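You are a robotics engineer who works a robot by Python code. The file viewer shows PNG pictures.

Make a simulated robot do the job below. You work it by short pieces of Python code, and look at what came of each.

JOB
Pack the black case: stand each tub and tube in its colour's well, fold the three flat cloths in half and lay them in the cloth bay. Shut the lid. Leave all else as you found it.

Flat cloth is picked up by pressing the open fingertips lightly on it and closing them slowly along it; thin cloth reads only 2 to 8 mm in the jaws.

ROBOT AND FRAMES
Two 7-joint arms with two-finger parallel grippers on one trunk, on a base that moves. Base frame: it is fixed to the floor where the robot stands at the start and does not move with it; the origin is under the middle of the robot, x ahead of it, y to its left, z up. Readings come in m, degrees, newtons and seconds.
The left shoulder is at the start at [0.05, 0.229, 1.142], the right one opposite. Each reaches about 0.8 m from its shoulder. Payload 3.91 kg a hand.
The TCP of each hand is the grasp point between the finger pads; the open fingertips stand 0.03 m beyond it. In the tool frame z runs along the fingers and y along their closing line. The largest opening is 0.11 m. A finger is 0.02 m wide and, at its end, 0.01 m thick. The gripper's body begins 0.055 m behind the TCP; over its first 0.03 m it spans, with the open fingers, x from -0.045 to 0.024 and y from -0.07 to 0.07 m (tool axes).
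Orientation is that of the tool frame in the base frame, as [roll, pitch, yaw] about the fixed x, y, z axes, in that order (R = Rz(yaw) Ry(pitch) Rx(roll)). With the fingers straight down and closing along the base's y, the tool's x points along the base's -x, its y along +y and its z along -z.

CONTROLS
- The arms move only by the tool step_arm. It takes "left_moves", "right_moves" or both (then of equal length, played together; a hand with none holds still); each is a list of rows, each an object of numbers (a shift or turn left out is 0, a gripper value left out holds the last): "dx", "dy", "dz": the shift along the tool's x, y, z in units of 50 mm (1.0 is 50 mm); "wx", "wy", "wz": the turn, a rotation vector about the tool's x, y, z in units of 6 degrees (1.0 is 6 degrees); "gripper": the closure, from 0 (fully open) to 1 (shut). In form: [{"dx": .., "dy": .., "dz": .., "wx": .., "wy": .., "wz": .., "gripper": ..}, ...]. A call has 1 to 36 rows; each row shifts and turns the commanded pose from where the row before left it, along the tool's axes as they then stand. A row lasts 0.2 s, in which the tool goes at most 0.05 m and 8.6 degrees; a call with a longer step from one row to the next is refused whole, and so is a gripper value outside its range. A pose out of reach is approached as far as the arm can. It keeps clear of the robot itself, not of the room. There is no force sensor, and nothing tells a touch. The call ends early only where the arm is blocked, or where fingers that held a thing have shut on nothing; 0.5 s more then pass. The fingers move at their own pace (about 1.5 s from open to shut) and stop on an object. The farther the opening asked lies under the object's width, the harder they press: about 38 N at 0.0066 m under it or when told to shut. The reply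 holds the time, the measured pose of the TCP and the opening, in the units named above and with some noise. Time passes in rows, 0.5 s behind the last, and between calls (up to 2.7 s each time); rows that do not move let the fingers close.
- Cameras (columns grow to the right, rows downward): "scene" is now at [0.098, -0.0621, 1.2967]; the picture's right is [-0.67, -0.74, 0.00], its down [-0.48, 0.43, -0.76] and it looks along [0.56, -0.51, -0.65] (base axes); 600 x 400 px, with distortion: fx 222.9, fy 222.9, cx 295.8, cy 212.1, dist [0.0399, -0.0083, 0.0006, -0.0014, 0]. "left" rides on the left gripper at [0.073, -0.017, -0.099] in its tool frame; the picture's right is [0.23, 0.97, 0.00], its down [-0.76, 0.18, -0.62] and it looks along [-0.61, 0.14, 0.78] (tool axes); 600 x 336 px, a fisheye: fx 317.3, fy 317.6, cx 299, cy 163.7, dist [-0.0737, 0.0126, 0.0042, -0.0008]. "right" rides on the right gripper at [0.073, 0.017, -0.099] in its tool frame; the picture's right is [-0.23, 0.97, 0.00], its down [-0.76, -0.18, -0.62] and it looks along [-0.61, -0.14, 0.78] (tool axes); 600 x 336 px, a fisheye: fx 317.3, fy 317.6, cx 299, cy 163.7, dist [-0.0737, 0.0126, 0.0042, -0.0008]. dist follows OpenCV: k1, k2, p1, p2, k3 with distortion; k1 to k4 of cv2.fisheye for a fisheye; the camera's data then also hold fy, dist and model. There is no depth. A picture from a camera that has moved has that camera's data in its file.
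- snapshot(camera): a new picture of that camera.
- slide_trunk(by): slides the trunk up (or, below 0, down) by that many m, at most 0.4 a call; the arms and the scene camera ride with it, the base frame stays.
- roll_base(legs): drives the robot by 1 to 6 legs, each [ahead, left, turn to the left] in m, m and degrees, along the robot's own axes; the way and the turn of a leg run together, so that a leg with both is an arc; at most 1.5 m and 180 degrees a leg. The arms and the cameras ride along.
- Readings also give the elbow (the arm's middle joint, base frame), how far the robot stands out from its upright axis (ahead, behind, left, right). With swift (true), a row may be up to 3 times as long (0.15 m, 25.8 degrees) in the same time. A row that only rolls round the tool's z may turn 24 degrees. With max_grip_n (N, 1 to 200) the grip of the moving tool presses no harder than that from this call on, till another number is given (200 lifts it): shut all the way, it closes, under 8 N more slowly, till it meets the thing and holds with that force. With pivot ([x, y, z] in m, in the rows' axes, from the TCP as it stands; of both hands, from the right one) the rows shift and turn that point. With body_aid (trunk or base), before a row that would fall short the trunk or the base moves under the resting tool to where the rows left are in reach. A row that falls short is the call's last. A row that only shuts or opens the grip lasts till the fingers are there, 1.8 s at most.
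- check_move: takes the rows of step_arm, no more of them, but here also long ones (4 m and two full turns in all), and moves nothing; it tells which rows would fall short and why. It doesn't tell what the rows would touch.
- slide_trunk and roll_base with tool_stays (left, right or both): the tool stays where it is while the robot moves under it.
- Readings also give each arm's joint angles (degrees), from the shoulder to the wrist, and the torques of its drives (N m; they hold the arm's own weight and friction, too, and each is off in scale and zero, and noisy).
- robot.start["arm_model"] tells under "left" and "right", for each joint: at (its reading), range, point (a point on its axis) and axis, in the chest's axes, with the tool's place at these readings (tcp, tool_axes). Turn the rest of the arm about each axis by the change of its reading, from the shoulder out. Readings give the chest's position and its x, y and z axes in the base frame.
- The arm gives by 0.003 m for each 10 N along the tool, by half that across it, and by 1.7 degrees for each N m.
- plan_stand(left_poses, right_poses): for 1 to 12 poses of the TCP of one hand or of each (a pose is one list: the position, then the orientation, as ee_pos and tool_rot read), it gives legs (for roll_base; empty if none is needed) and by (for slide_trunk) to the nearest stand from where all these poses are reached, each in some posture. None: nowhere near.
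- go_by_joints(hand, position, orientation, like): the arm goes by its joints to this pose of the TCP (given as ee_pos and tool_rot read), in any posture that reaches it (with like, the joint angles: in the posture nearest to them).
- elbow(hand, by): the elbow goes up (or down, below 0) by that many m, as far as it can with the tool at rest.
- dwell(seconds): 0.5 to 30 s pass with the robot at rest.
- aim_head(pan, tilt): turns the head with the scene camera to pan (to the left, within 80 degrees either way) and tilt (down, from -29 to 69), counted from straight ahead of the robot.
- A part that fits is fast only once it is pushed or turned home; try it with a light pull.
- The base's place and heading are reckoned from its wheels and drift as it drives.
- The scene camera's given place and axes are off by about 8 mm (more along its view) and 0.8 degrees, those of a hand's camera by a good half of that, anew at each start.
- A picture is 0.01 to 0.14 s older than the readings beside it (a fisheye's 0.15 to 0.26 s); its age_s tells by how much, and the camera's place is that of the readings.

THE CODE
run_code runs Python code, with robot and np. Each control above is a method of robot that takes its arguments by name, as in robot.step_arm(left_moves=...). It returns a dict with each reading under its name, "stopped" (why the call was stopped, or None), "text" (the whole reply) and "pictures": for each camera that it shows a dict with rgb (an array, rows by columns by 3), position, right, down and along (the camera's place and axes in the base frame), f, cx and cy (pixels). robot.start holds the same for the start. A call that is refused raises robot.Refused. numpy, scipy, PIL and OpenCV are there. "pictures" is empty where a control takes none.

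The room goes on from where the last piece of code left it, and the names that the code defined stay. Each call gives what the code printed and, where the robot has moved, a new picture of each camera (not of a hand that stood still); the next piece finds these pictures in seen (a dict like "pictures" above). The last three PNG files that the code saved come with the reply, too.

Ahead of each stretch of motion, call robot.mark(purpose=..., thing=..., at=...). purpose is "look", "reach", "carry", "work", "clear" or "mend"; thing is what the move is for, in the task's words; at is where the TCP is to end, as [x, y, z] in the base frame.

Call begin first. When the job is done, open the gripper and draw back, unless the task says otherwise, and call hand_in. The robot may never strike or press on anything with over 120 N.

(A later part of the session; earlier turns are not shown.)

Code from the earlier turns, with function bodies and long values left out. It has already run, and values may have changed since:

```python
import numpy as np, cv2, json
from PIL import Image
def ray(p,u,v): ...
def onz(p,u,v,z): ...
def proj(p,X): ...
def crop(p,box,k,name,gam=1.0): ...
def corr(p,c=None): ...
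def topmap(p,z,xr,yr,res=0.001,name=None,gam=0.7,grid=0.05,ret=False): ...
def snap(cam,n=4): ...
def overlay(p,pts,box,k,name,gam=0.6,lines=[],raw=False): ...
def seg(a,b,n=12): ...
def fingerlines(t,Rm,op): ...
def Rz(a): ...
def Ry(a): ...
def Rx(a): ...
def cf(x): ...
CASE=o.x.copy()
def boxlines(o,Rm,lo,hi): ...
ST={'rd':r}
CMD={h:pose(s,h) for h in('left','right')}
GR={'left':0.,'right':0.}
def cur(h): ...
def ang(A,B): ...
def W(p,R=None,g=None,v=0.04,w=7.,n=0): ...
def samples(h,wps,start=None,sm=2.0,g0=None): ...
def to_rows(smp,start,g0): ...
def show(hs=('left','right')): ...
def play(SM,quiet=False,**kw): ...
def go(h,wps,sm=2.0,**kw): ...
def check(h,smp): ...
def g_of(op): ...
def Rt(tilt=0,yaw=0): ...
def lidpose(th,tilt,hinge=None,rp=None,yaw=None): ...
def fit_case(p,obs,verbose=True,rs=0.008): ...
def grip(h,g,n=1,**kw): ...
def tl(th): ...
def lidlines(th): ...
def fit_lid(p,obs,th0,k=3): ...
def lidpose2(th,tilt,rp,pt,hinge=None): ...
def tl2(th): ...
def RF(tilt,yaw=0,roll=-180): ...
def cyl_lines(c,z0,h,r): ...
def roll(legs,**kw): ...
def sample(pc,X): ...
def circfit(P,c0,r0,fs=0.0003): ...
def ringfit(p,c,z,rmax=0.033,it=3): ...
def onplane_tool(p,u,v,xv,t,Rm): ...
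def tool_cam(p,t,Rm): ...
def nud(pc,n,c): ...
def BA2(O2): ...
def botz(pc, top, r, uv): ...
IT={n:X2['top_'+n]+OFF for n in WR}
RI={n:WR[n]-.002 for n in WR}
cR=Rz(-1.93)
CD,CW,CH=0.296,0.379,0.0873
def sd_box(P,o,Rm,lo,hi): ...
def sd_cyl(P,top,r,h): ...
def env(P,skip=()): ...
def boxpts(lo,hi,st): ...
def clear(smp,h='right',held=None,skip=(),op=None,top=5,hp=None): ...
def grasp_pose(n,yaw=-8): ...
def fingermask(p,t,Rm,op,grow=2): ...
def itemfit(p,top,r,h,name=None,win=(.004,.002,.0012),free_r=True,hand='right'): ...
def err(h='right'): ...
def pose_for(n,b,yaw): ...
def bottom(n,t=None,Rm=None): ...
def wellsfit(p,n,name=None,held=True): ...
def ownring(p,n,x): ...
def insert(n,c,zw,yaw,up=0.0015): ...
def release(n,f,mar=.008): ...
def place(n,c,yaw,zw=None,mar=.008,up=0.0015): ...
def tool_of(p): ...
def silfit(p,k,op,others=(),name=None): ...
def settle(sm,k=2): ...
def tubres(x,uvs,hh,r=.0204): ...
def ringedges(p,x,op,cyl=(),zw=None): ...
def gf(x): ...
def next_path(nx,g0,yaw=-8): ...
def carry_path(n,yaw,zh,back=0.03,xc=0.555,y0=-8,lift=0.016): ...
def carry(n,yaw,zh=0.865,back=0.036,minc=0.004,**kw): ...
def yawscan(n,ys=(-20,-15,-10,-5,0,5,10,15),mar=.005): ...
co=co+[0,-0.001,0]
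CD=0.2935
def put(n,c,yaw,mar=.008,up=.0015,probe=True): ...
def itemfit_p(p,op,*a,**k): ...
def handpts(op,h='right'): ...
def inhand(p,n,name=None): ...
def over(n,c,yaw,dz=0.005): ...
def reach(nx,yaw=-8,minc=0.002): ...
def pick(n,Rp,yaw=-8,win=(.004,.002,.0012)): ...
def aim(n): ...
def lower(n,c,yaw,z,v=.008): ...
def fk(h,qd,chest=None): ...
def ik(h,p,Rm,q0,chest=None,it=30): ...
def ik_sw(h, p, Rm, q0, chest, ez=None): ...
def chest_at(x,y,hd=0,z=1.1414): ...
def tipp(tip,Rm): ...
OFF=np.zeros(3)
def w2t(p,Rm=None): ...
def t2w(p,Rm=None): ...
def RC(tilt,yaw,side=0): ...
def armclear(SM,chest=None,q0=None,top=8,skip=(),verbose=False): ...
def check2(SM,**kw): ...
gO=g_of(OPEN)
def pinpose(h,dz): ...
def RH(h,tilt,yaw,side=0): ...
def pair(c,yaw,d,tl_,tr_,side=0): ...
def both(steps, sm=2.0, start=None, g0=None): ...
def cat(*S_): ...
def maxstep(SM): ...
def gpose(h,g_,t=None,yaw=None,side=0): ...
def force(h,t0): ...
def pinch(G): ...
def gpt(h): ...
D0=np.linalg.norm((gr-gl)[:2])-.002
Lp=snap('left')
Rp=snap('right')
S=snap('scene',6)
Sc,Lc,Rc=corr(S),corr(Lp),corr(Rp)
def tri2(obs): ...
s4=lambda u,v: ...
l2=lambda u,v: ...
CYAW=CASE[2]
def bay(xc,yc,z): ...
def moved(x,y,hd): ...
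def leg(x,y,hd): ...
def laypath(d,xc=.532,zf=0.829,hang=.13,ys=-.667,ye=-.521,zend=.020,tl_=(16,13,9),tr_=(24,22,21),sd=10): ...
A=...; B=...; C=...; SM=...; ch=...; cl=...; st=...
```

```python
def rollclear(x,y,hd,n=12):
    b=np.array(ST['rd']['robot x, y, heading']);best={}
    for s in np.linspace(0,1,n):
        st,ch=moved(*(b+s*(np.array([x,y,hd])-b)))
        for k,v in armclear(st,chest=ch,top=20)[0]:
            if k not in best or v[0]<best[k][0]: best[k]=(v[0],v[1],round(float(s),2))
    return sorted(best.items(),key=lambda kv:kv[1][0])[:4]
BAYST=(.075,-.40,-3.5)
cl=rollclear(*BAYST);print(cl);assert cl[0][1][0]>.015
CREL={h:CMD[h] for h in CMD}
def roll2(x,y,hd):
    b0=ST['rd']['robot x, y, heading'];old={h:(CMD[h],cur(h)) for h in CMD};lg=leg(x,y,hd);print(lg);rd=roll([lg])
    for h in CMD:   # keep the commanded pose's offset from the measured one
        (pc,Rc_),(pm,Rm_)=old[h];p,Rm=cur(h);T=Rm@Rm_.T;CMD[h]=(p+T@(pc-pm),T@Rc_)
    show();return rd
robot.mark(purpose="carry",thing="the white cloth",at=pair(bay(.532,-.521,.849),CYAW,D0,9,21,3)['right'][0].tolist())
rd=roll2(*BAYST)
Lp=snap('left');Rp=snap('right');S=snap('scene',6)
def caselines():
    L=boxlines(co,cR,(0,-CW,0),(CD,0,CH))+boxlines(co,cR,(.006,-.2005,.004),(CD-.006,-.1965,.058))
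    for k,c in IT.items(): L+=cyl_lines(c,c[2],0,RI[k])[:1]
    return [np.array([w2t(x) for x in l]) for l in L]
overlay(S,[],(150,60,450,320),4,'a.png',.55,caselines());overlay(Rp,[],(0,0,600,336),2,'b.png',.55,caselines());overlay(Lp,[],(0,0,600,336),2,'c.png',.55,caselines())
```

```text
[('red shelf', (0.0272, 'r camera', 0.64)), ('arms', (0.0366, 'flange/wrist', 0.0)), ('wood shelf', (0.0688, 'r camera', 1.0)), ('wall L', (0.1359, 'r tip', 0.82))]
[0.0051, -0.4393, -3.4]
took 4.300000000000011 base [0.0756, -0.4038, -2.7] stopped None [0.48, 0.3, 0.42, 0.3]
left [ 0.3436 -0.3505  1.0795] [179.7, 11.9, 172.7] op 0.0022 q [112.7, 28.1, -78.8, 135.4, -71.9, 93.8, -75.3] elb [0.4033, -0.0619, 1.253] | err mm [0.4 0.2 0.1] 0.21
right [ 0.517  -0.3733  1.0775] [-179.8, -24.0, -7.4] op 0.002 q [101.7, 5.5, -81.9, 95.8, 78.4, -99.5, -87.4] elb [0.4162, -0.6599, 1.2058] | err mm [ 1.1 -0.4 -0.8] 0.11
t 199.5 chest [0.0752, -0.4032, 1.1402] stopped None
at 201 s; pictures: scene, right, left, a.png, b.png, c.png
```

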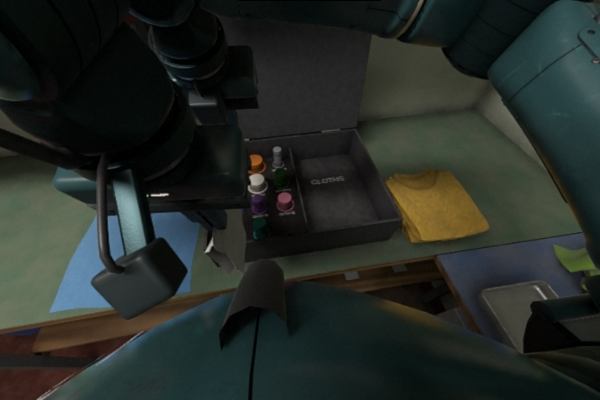

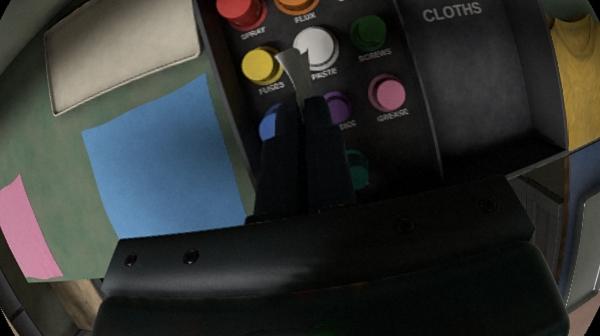

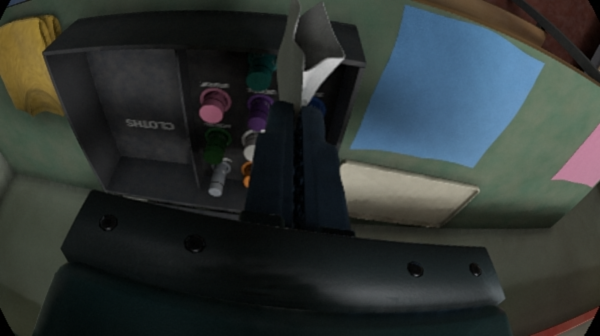

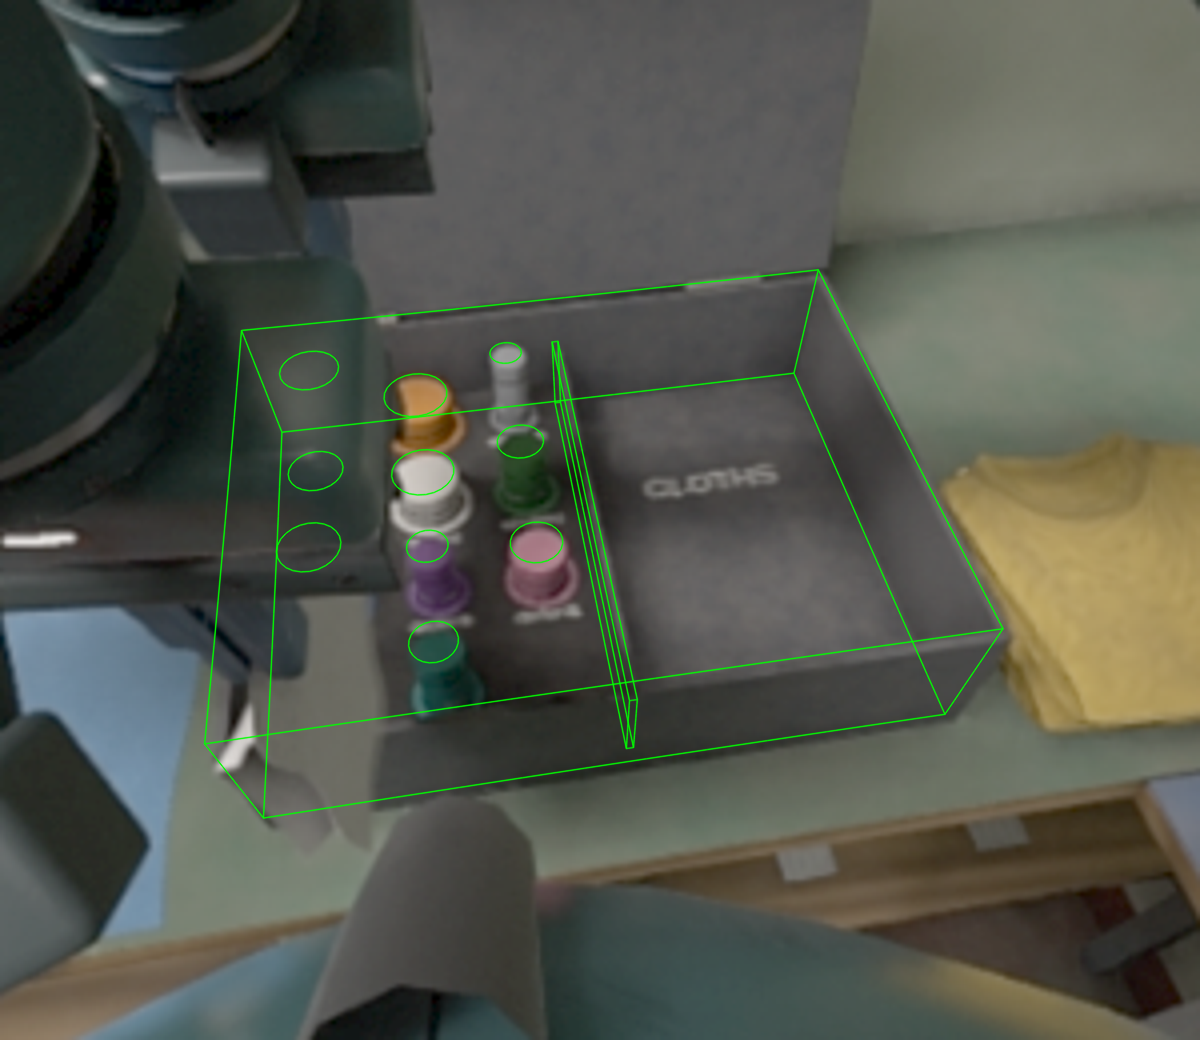

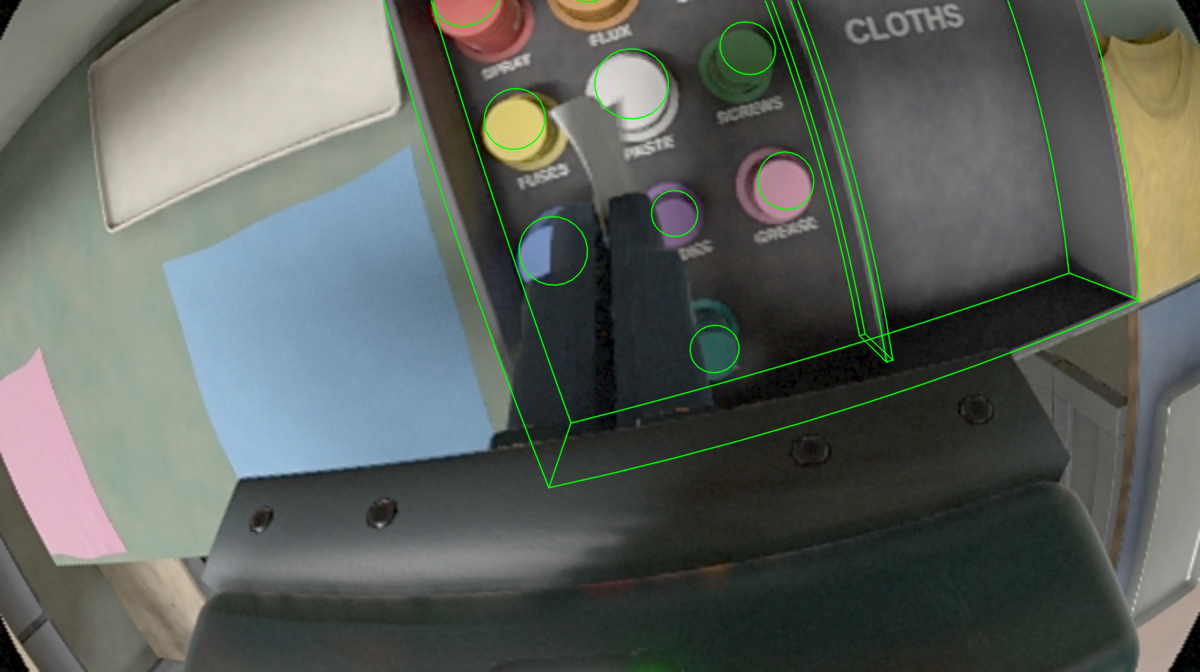

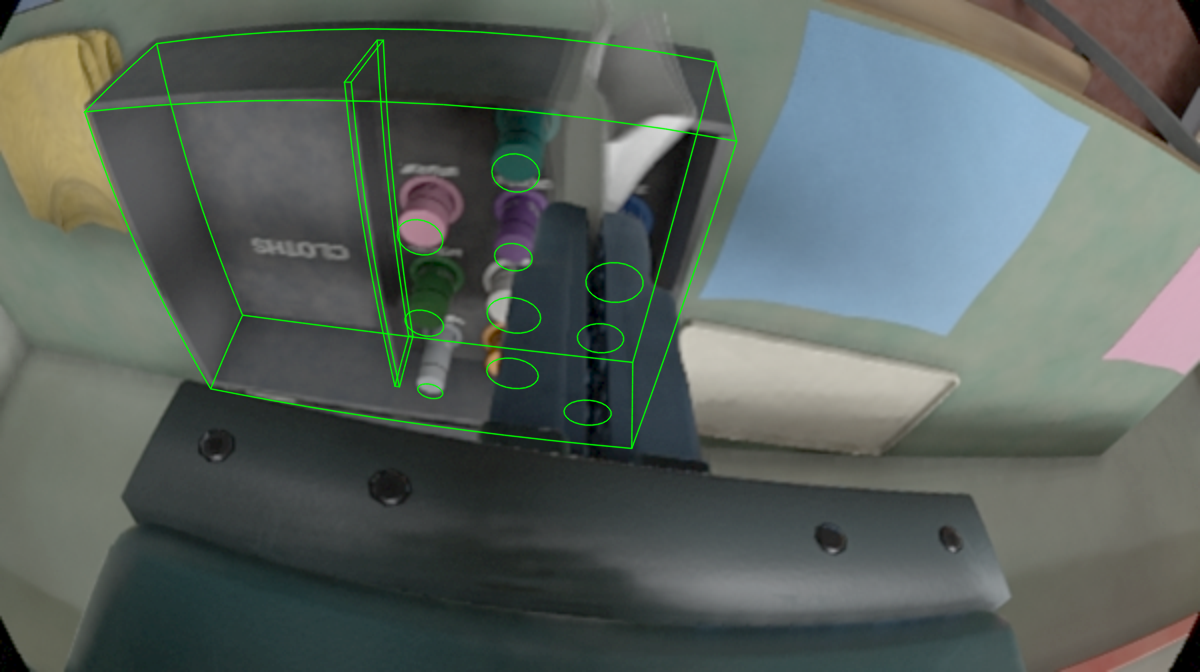

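```python
OFF[:]=(-.002,-.001,0)
A,B,C=laypath(D0,xc=.531,ys=-.663,sd=11)
SMa=both(A+B,sm=2);SMc=both(C,start=SMa,sm=1.5)
cl,qs=armclear(cat(SMa,SMc),top=10);print(cl);ck=check2(cat(SMa,SMc));print(ck,maxstep(SMa))
assert ck.startswith('every') and cl[0][1][0]>.008
play({h:settle(v,2) for h,v in SMa.items()})
Lp=snap('left',2);Rp=snap('right',2);S=snap('scene',4)
overlay(S,[],(230,60,450,320),4,'a.png',.55,[]);overlay(Rp,[],(0,0,600,336),2,'b.png',.55,caselines());overlay(Lp,[],(0,0,600,336),2,'c.png',.55,caselines())
```

```text
[('wall F', (0.0096, 'l body', 30)), ('bench', (0.012, 'r tip', 30)), ('arms', (0.014, 'body/forearm', 12)), ('green', (0.0158, 'r body', 30)), ('divider', (0.0167, 'l shank', 30)), ('lid', (0.02, 'r camera', 30)), ('foam', (0.0234, 'r shank', 30)), ('wood shelf', (0.0286, 'r camera', 7)), ('wall R', (0.032, 'r tip', 20)), ('grey', (0.0331, 'r body', 30))]
every row is in reach {'left': (np.float64(0.0307), np.float64(1.37)), 'right': (np.float64(0.0293), np.float64(1.18))}
left [ 0.4328 -0.6563  0.981 ] [-169.1, 13.0, -179.4] op 0.0022 q [100.1, -21.3, -94.9, 73.8, -93.2, 75.6, -81.0] elb [0.4081, -0.322, 1.1881] | err mm [ 0.3  0.8 -1.1] 0.45
right [ 0.6089 -0.663   0.9796] [168.1, -21.8, 2.7] op 0.002 q [91.2, 44.8, -89.4, 99.4, 66.9, -86.3, -128.3] elb [0.336, -0.8501, 1.1451] | err mm [ 1.   0.2 -1.6] 0.3
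t 205.3 chest [0.0752, -0.4022, 1.14] stopped None
at 205 s; pictures: scene, right, left, a.png, b.png, c.png
```

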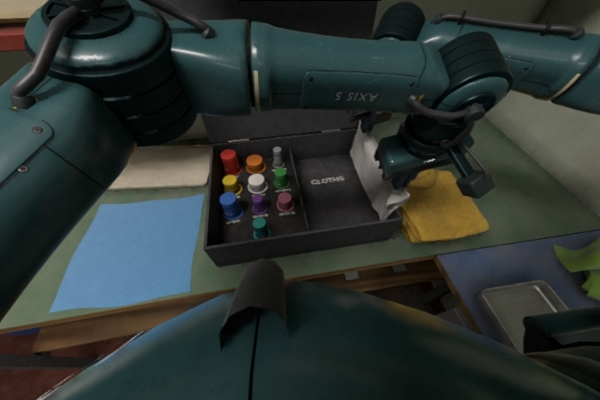

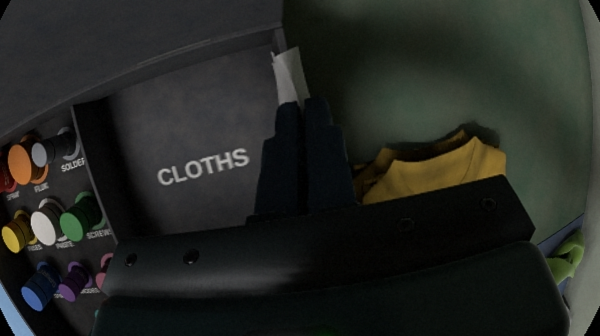

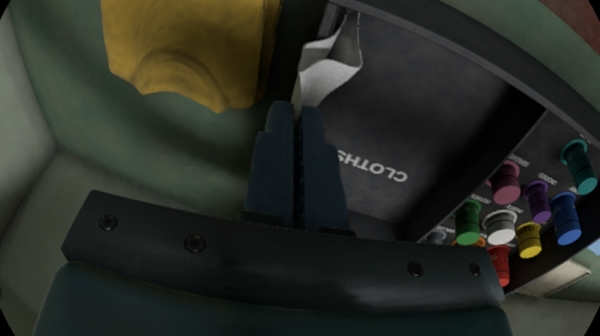

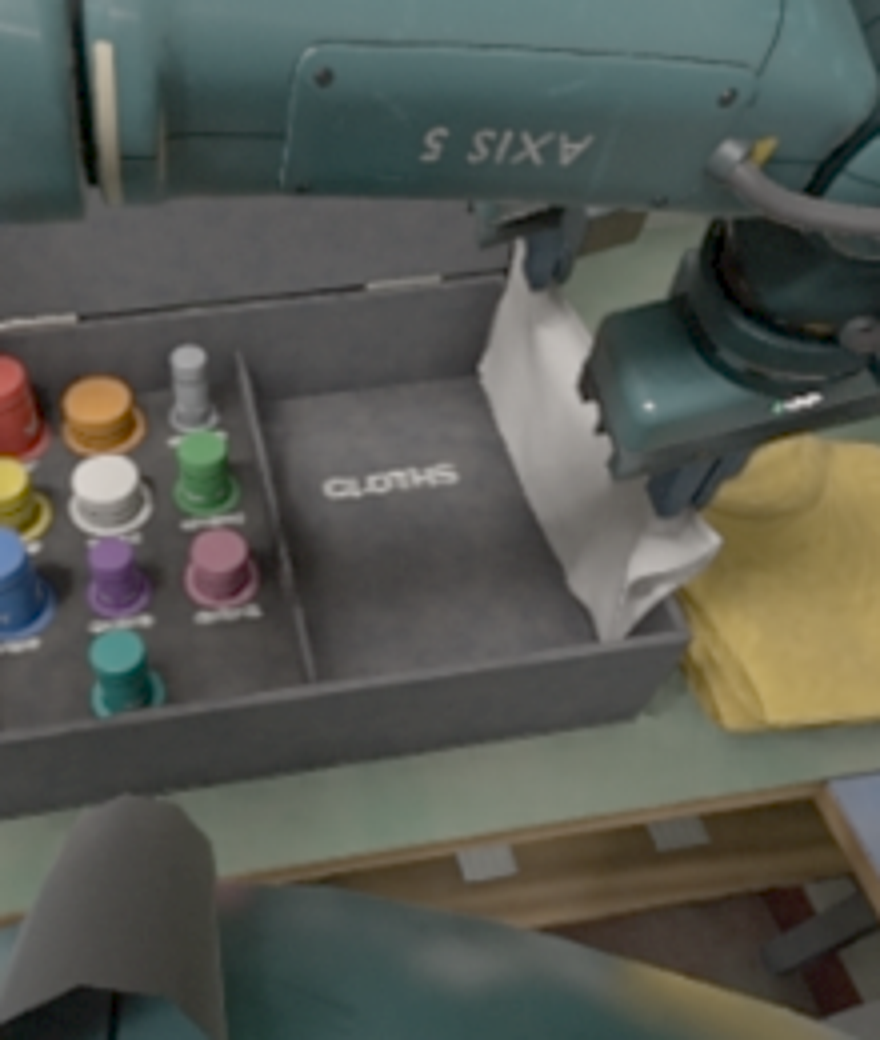

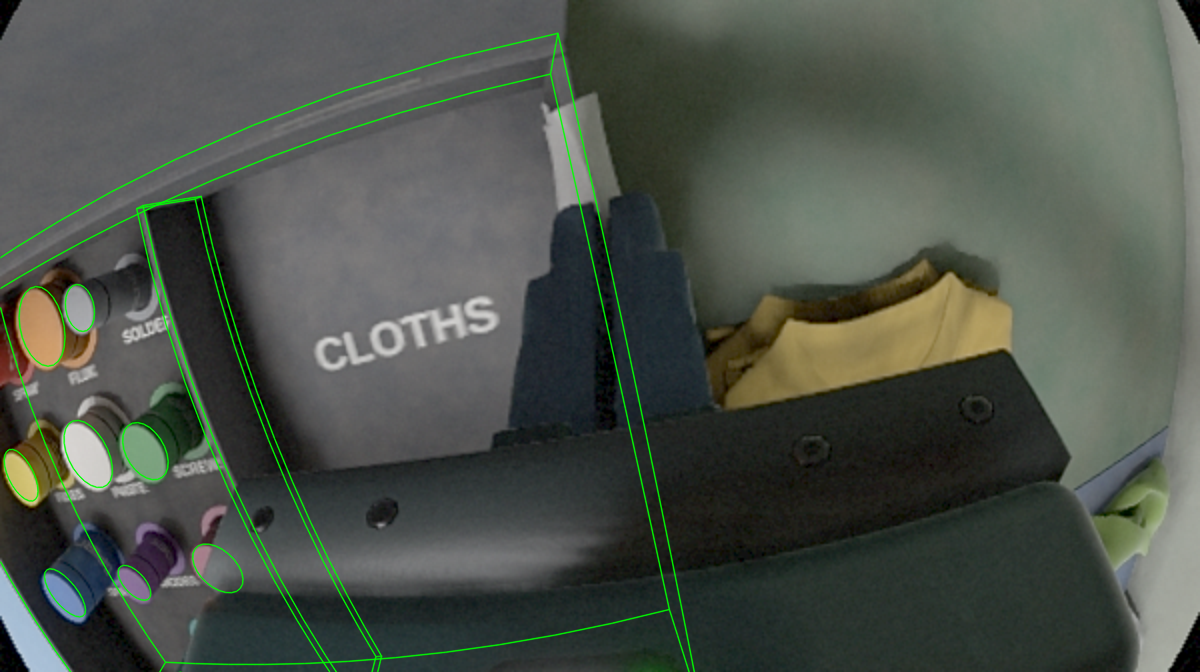

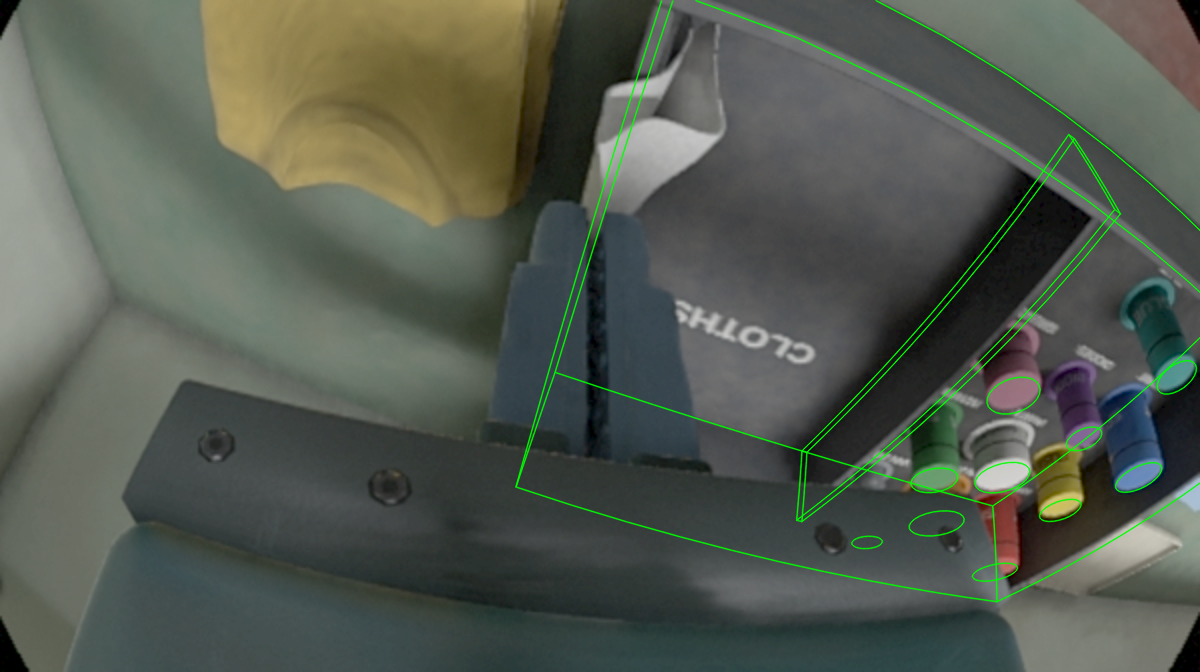

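```python
Sc,Lc,Rc=corr(S),corr(Lp),corr(Rp)
def sk(u,v,box=(230,60),k=4): return (Sc,box[0]+(u+.5)/k-.5,box[1]+(v+.5)/k-.5)
def l2(u,v): return (Lc,(u+.5)/2-.5,(v+.5)/2-.5)
def r2(u,v): return (Rc,(u+.5)/2-.5,(v+.5)/2-.5)
def incase(X): return np.round(cR.T@(t2w(X)-co),4)
for nm,o in [('far bottom',[sk(481,372),r2(544,104)]),('far top',[sk(520,240),r2(596,94)]),('near bottom',[sk(612,640),l2(718,24)]),('near top',[sk(720,542),l2(604,92)])]:
    X,e=tri2(o);print(nm,X,e,incase(X))
print(incase(w2t(gpt('left'))),incase(w2t(gpt('right'))))
```

```text
far bottom [ 0.6652 -0.667   0.8393] [array([-0.4, -0.1]), array([1.5, 0.3])] [ 0.2782 -0.374   0.0157]
far top [ 0.656  -0.6716  0.9483] [array([1.3, 0.1]), array([-6.2, -1.2])] [ 0.2691 -0.379   0.1247]
near bottom [ 0.4069 -0.6457  0.8754] [array([0.4, 0.6]), array([-0.1,  2.3])] [ 0.0193 -0.3615  0.0518]
near top [ 0.3978 -0.6651  0.9601] [array([0.7, 1.9]), array([-1.4,  9.1])] [ 0.0108 -0.3812  0.1365]
[ 0.0497 -0.3757  0.1394] [ 0.2282 -0.3757  0.1394]
at 205 s; pictures: none, as the robot has not moved
```

```python
A,B,C=laypath(D0,xc=.530,ys=-.663,sd=11,hang=.126)
SMc=both(C,sm=1.5);cl,qs=armclear(SMc,top=4);print(cl)
play({h:settle(v,1) for h,v in SMc.items()})
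Lp=snap('left',2);Rp=snap('right',2);S=snap('scene',4)
overlay(S,[],(230,60,450,320),4,'a.png',.55,[]);overlay(Rp,[],(0,0,600,336),2,'b.png',.55,[]);overlay(Lp,[],(0,0,600,336),2,'c.png',.55,[])
```

```text
[('wall F', (0.0088, 'l body', 12)), ('bench', (0.012, 'r tip', 12)), ('arms', (0.0156, 'body/forearm', 0)), ('green', (0.0158, 'r body', 12))]
left [ 0.4378 -0.5163  0.868 ] [-177.0, 9.1, 178.3] op 0.0022 q [92.7, -1.8, -107.7, 97.0, -99.5, 70.8, -77.5] elb [0.444, -0.221, 1.1479] | err mm [ 0.3  1.5 -0.7] 0.43
right [ 0.6133 -0.5234  0.8666] [176.4, -21.2, -0.6] op 0.002 q [79.6, 25.6, -93.1, 90.1, 59.4, -76.8, -112.5] elb [0.39, -0.764, 1.0859] | err mm [ 1.4  0.3 -1. ] 0.25
t 208.4 chest [0.0753, -0.4024, 1.1395] stopped None
at 208 s; pictures: scene, right, left, a.png, b.png, c.png
```

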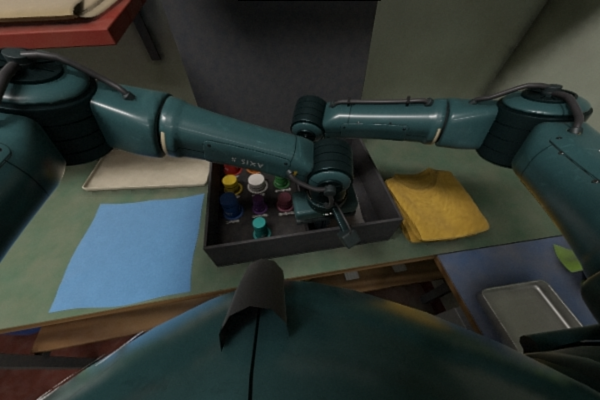

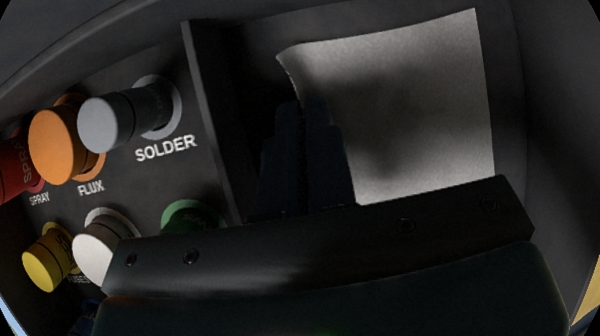

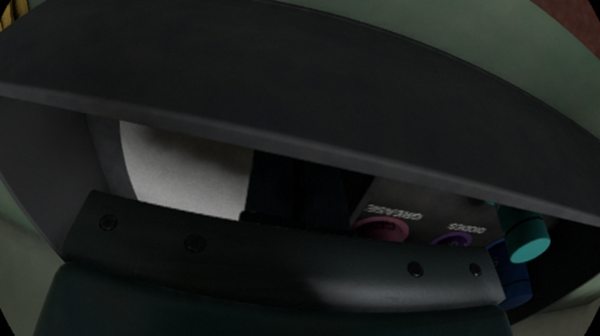

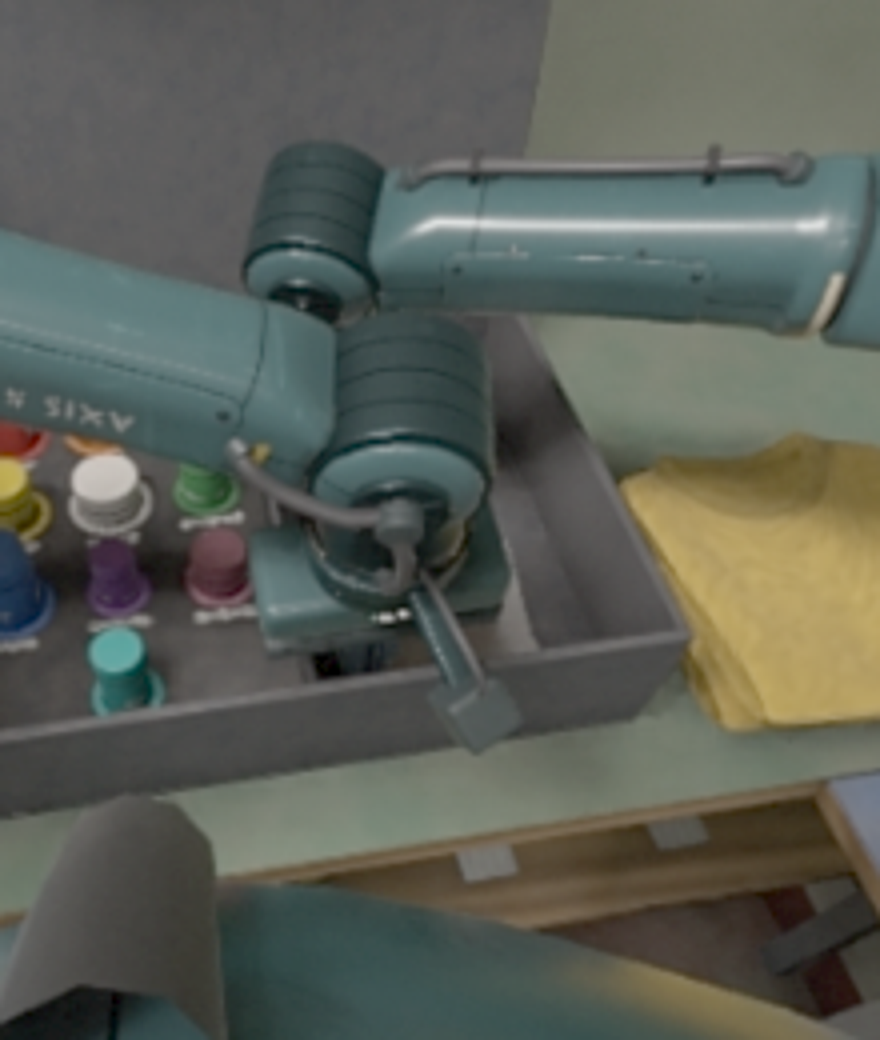

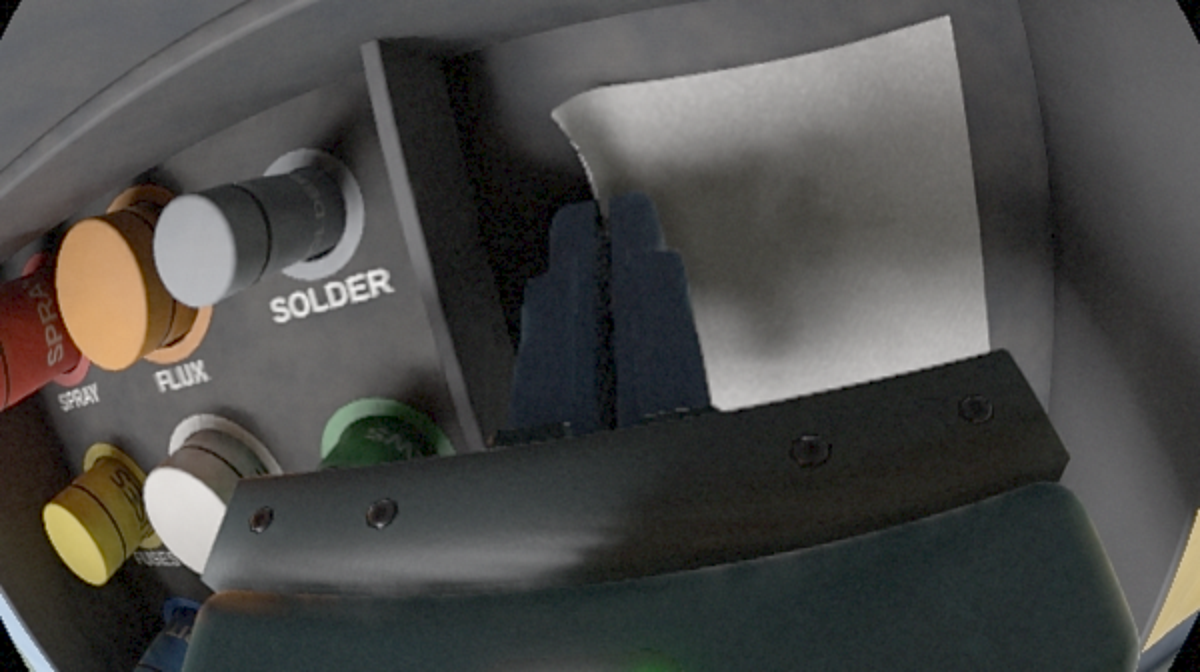

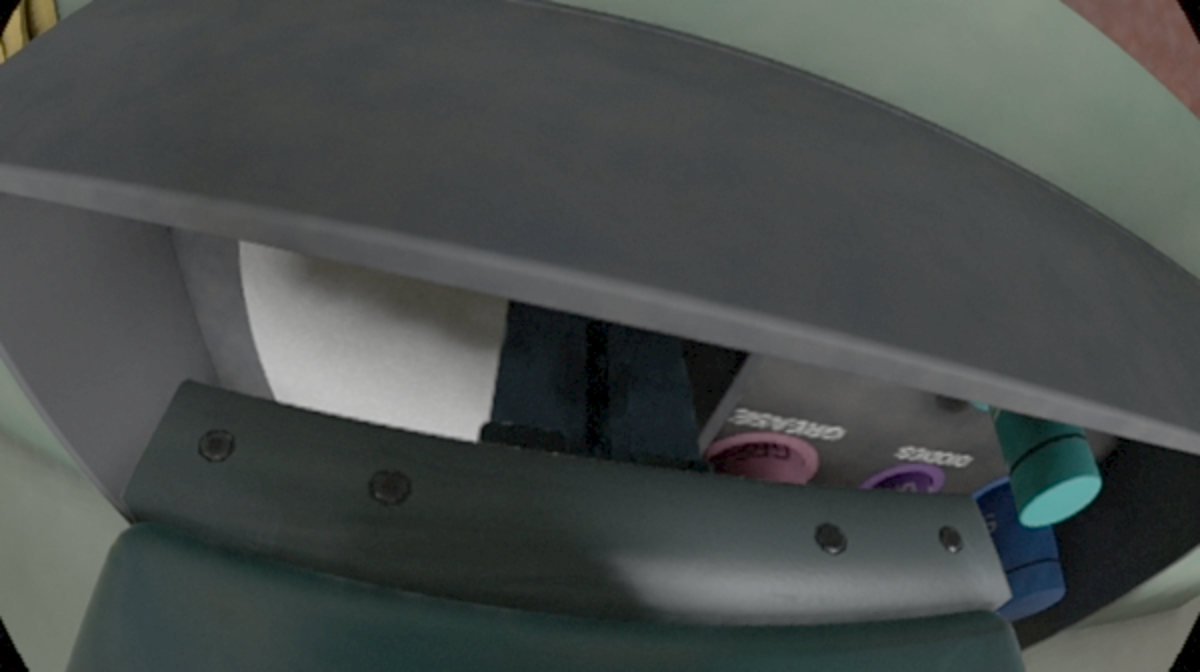

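```python
def leave(d,xc,ye,z0,tl_=9,tr_=21,to=(.487,-.345,.952)):
    S1=both([(pair(bay(xc,ye,z0+.012),CYAW,d,tl_,tr_,2),1.5),(pair(bay(xc-.003,ye+.002,.925),CYAW,d,tl_,tr_,0),3),(pair(bay(xc-.015,ye+.04,.952),CYAW,.18,tl_,tr_-1,0),2,gO),(pair(to,-3,.18,7,17,0),4.5)],sm=2,g0=g_of(.022))
    return S1
SMo=leave(D0,.530,-.521,.849);cl,qs=armclear(SMo,top=6);print(cl,check2(SMo),maxstep(SMo));assert cl[0][1][0]>.004
robot.mark(purpose="clear",thing="the white cloth",at=SMo['right'][-1][0].tolist())
grip(['left','right'],g_of(.022),quiet=True);print(ST['rd']['left_opening'],ST['rd']['right_opening'])
play(SMo)
Lp=snap('left',2);Rp=snap('right',2);S=snap('scene',4)
overlay(S,[],(230,100,450,280),5,'a.png',.55,[]);overlay(Rp,[],(0,0,600,336),2,'b.png',.55,[]);overlay(Lp,[],(0,0,600,336),2,'c.png',.55,[])
```

```text
[('divider', (0.006, 'l shank', 0)), ('wall F', (0.0103, 'l body', 0)), ('bench', (0.0135, 'r tip', 0)), ('foam', (0.0153, 'r shank', 0)), ('green', (0.0182, 'r body', 0)), ('lid', (0.0213, 'r camera', 0))] every row is in reach {'left': (np.float64(0.0313), np.float64(0.77)), 'right': (np.float64(0.0306), np.float64(0.77))}
0.0221 0.0221
left [ 0.3931 -0.3401  0.9716] [180.0, 7.2, 177.1] op 0.0451 q [105.8, 31.5, -100.4, 132.2, -88.5, 80.7, -80.0] elb [0.4101, -0.0451, 1.2119] | err mm [ 0.4  1.1 -0.3] 0.22
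right [ 0.5702 -0.35    0.9701] [179.9, -17.0, -3.0] op 0.0448 q [88.5, 0.5, -86.0, 79.8, 71.1, -90.4, -101.4] elb [0.4241, -0.633, 1.1342] | err mm [ 1.2  0.4 -1. ] 0.1
t 212.3 chest [0.075, -0.4026, 1.1403] stopped None
at 212 s; pictures: scene, right, left, a.png, b.png, c.png
```

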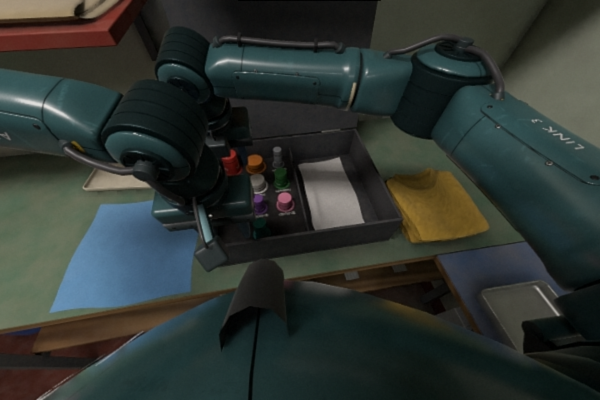

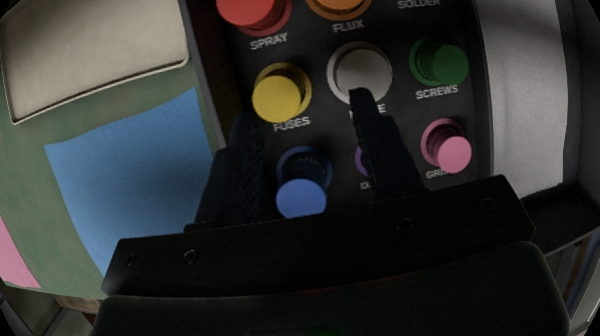

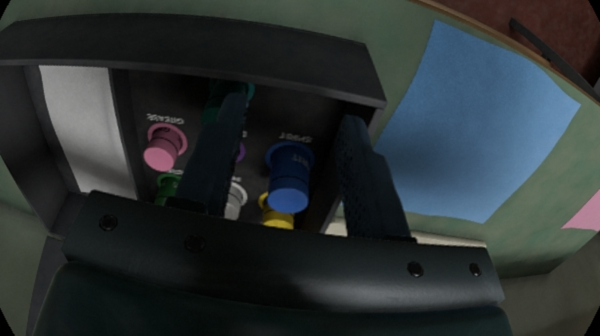

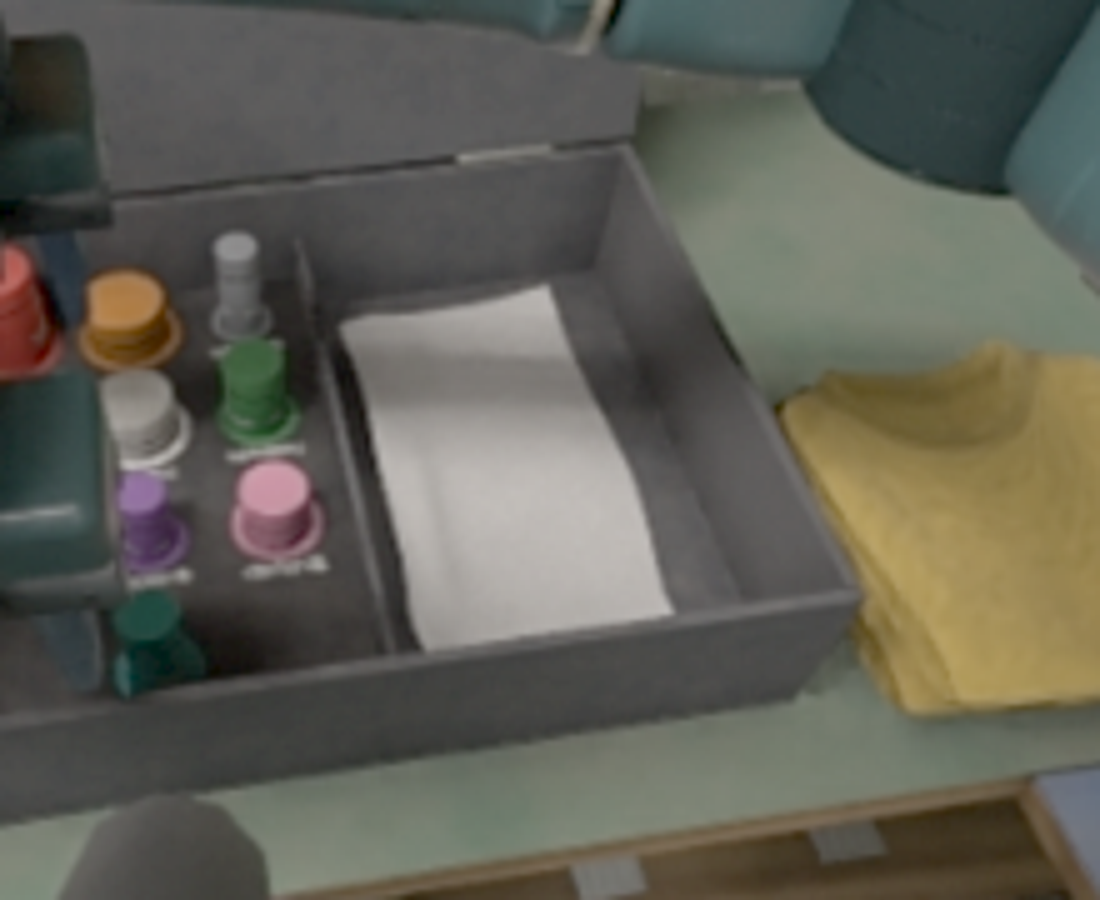

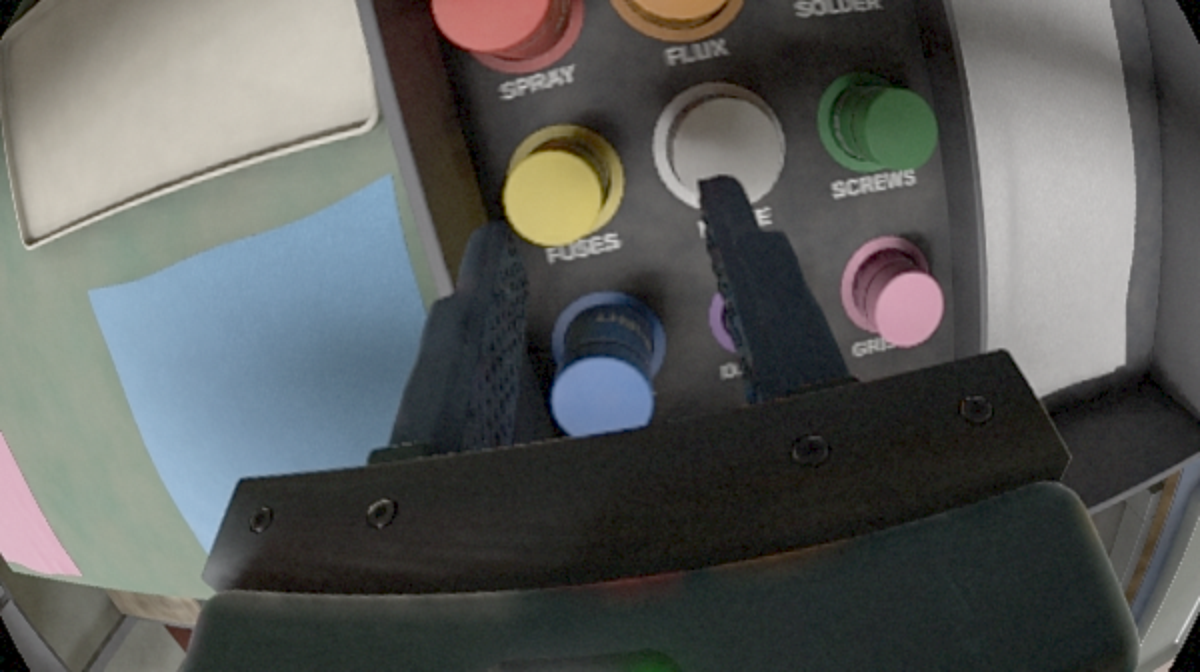

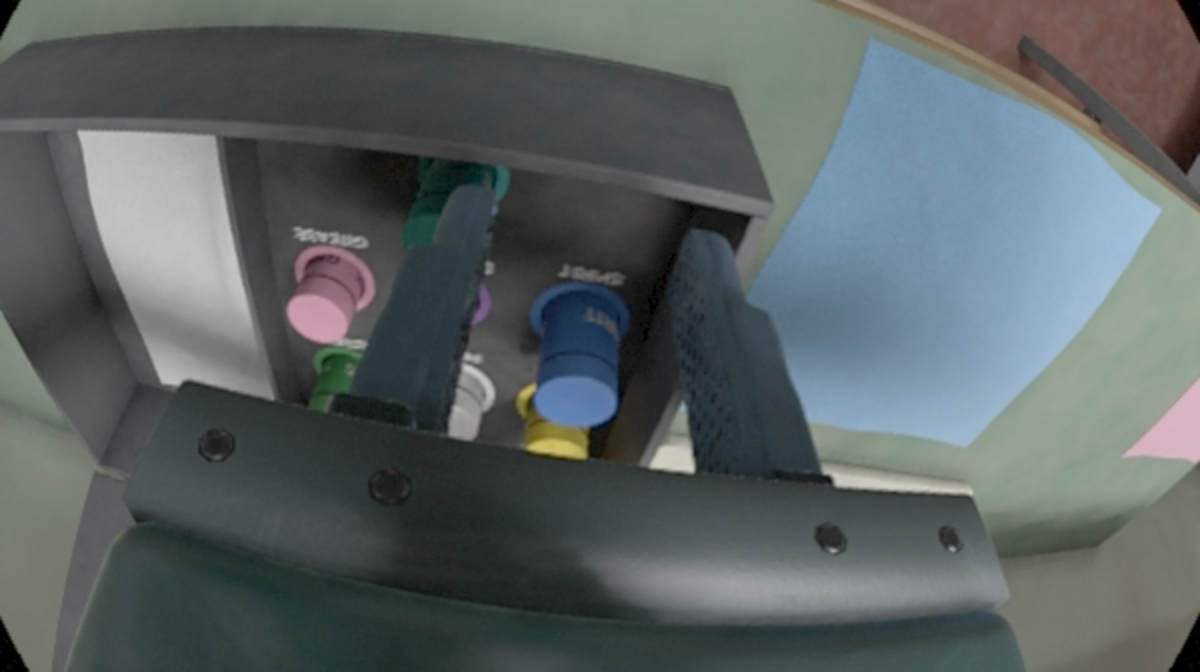

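```python
a=topmap(S,0.832,(0.37,0.71),(-0.70,-0.46),0.0005,None,gam=.7);b=topmap(Rp,0.832,(0.37,0.71),(-0.70,-0.46),0.0005,None,gam=.7)
Image.fromarray(np.hstack([a,b])).save('a.png')
tg=(.078,-.178,-2.7);cl=rollclear(*tg);print(cl);assert cl[0][1][0]>.015
robot.mark(purpose="reach",thing="the blue cloth",at=[.572,-.125,.855])
rd=roll2(*tg)
Lp=snap('left',2);Rp=snap('right',2);S=snap('scene',4)
ims=[topmap(p,0.823,(0.32,0.68),(-0.31,0.05),0.00075,None,gam=.8) for p in(S,Lp,Rp)]
Image.fromarray(np.hstack(ims)).save('b.png')
overlay(Rp,[],(0,0,600,336),2,'c.png',.55,caselines())
```

```text
[('red shelf', (0.0234, 'r wrist', 0.45)), ('wall L', (0.0287, 'r tip', 0.09)), ('wall F', (0.0312, 'l tip', 0.0)), ('arms', (0.0444, 'wrist/wrist', 0.0))]
[-0.0082, 0.2253, 0.0]
took 2.5999999999999943 base [0.0841, -0.1764, -2.8] stopped None [0.55, 0.3, 0.43, 0.3]
left [ 0.3967 -0.1136  0.9717] [179.9, 7.2, 177.3] op 0.0451 q [105.8, 31.5, -100.4, 132.2, -88.5, 80.7, -80.0] elb [0.4121, 0.1809, 1.212] | err mm [ 0.4  1.1 -0.2] 0.22
right [ 0.5741 -0.1232  0.9703] [-180.0, -17.1, -2.7] op 0.0448 q [88.5, 0.6, -86.0, 79.9, 71.1, -90.4, -101.4] elb [0.4292, -0.4061, 1.134] | err mm [ 1.2  0.4 -1. ] 0.1
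t 214.9 chest [0.0794, -0.1777, 1.1403] stopped None
at 215 s; pictures: scene, right, left, a.png, b.png, c.png
```

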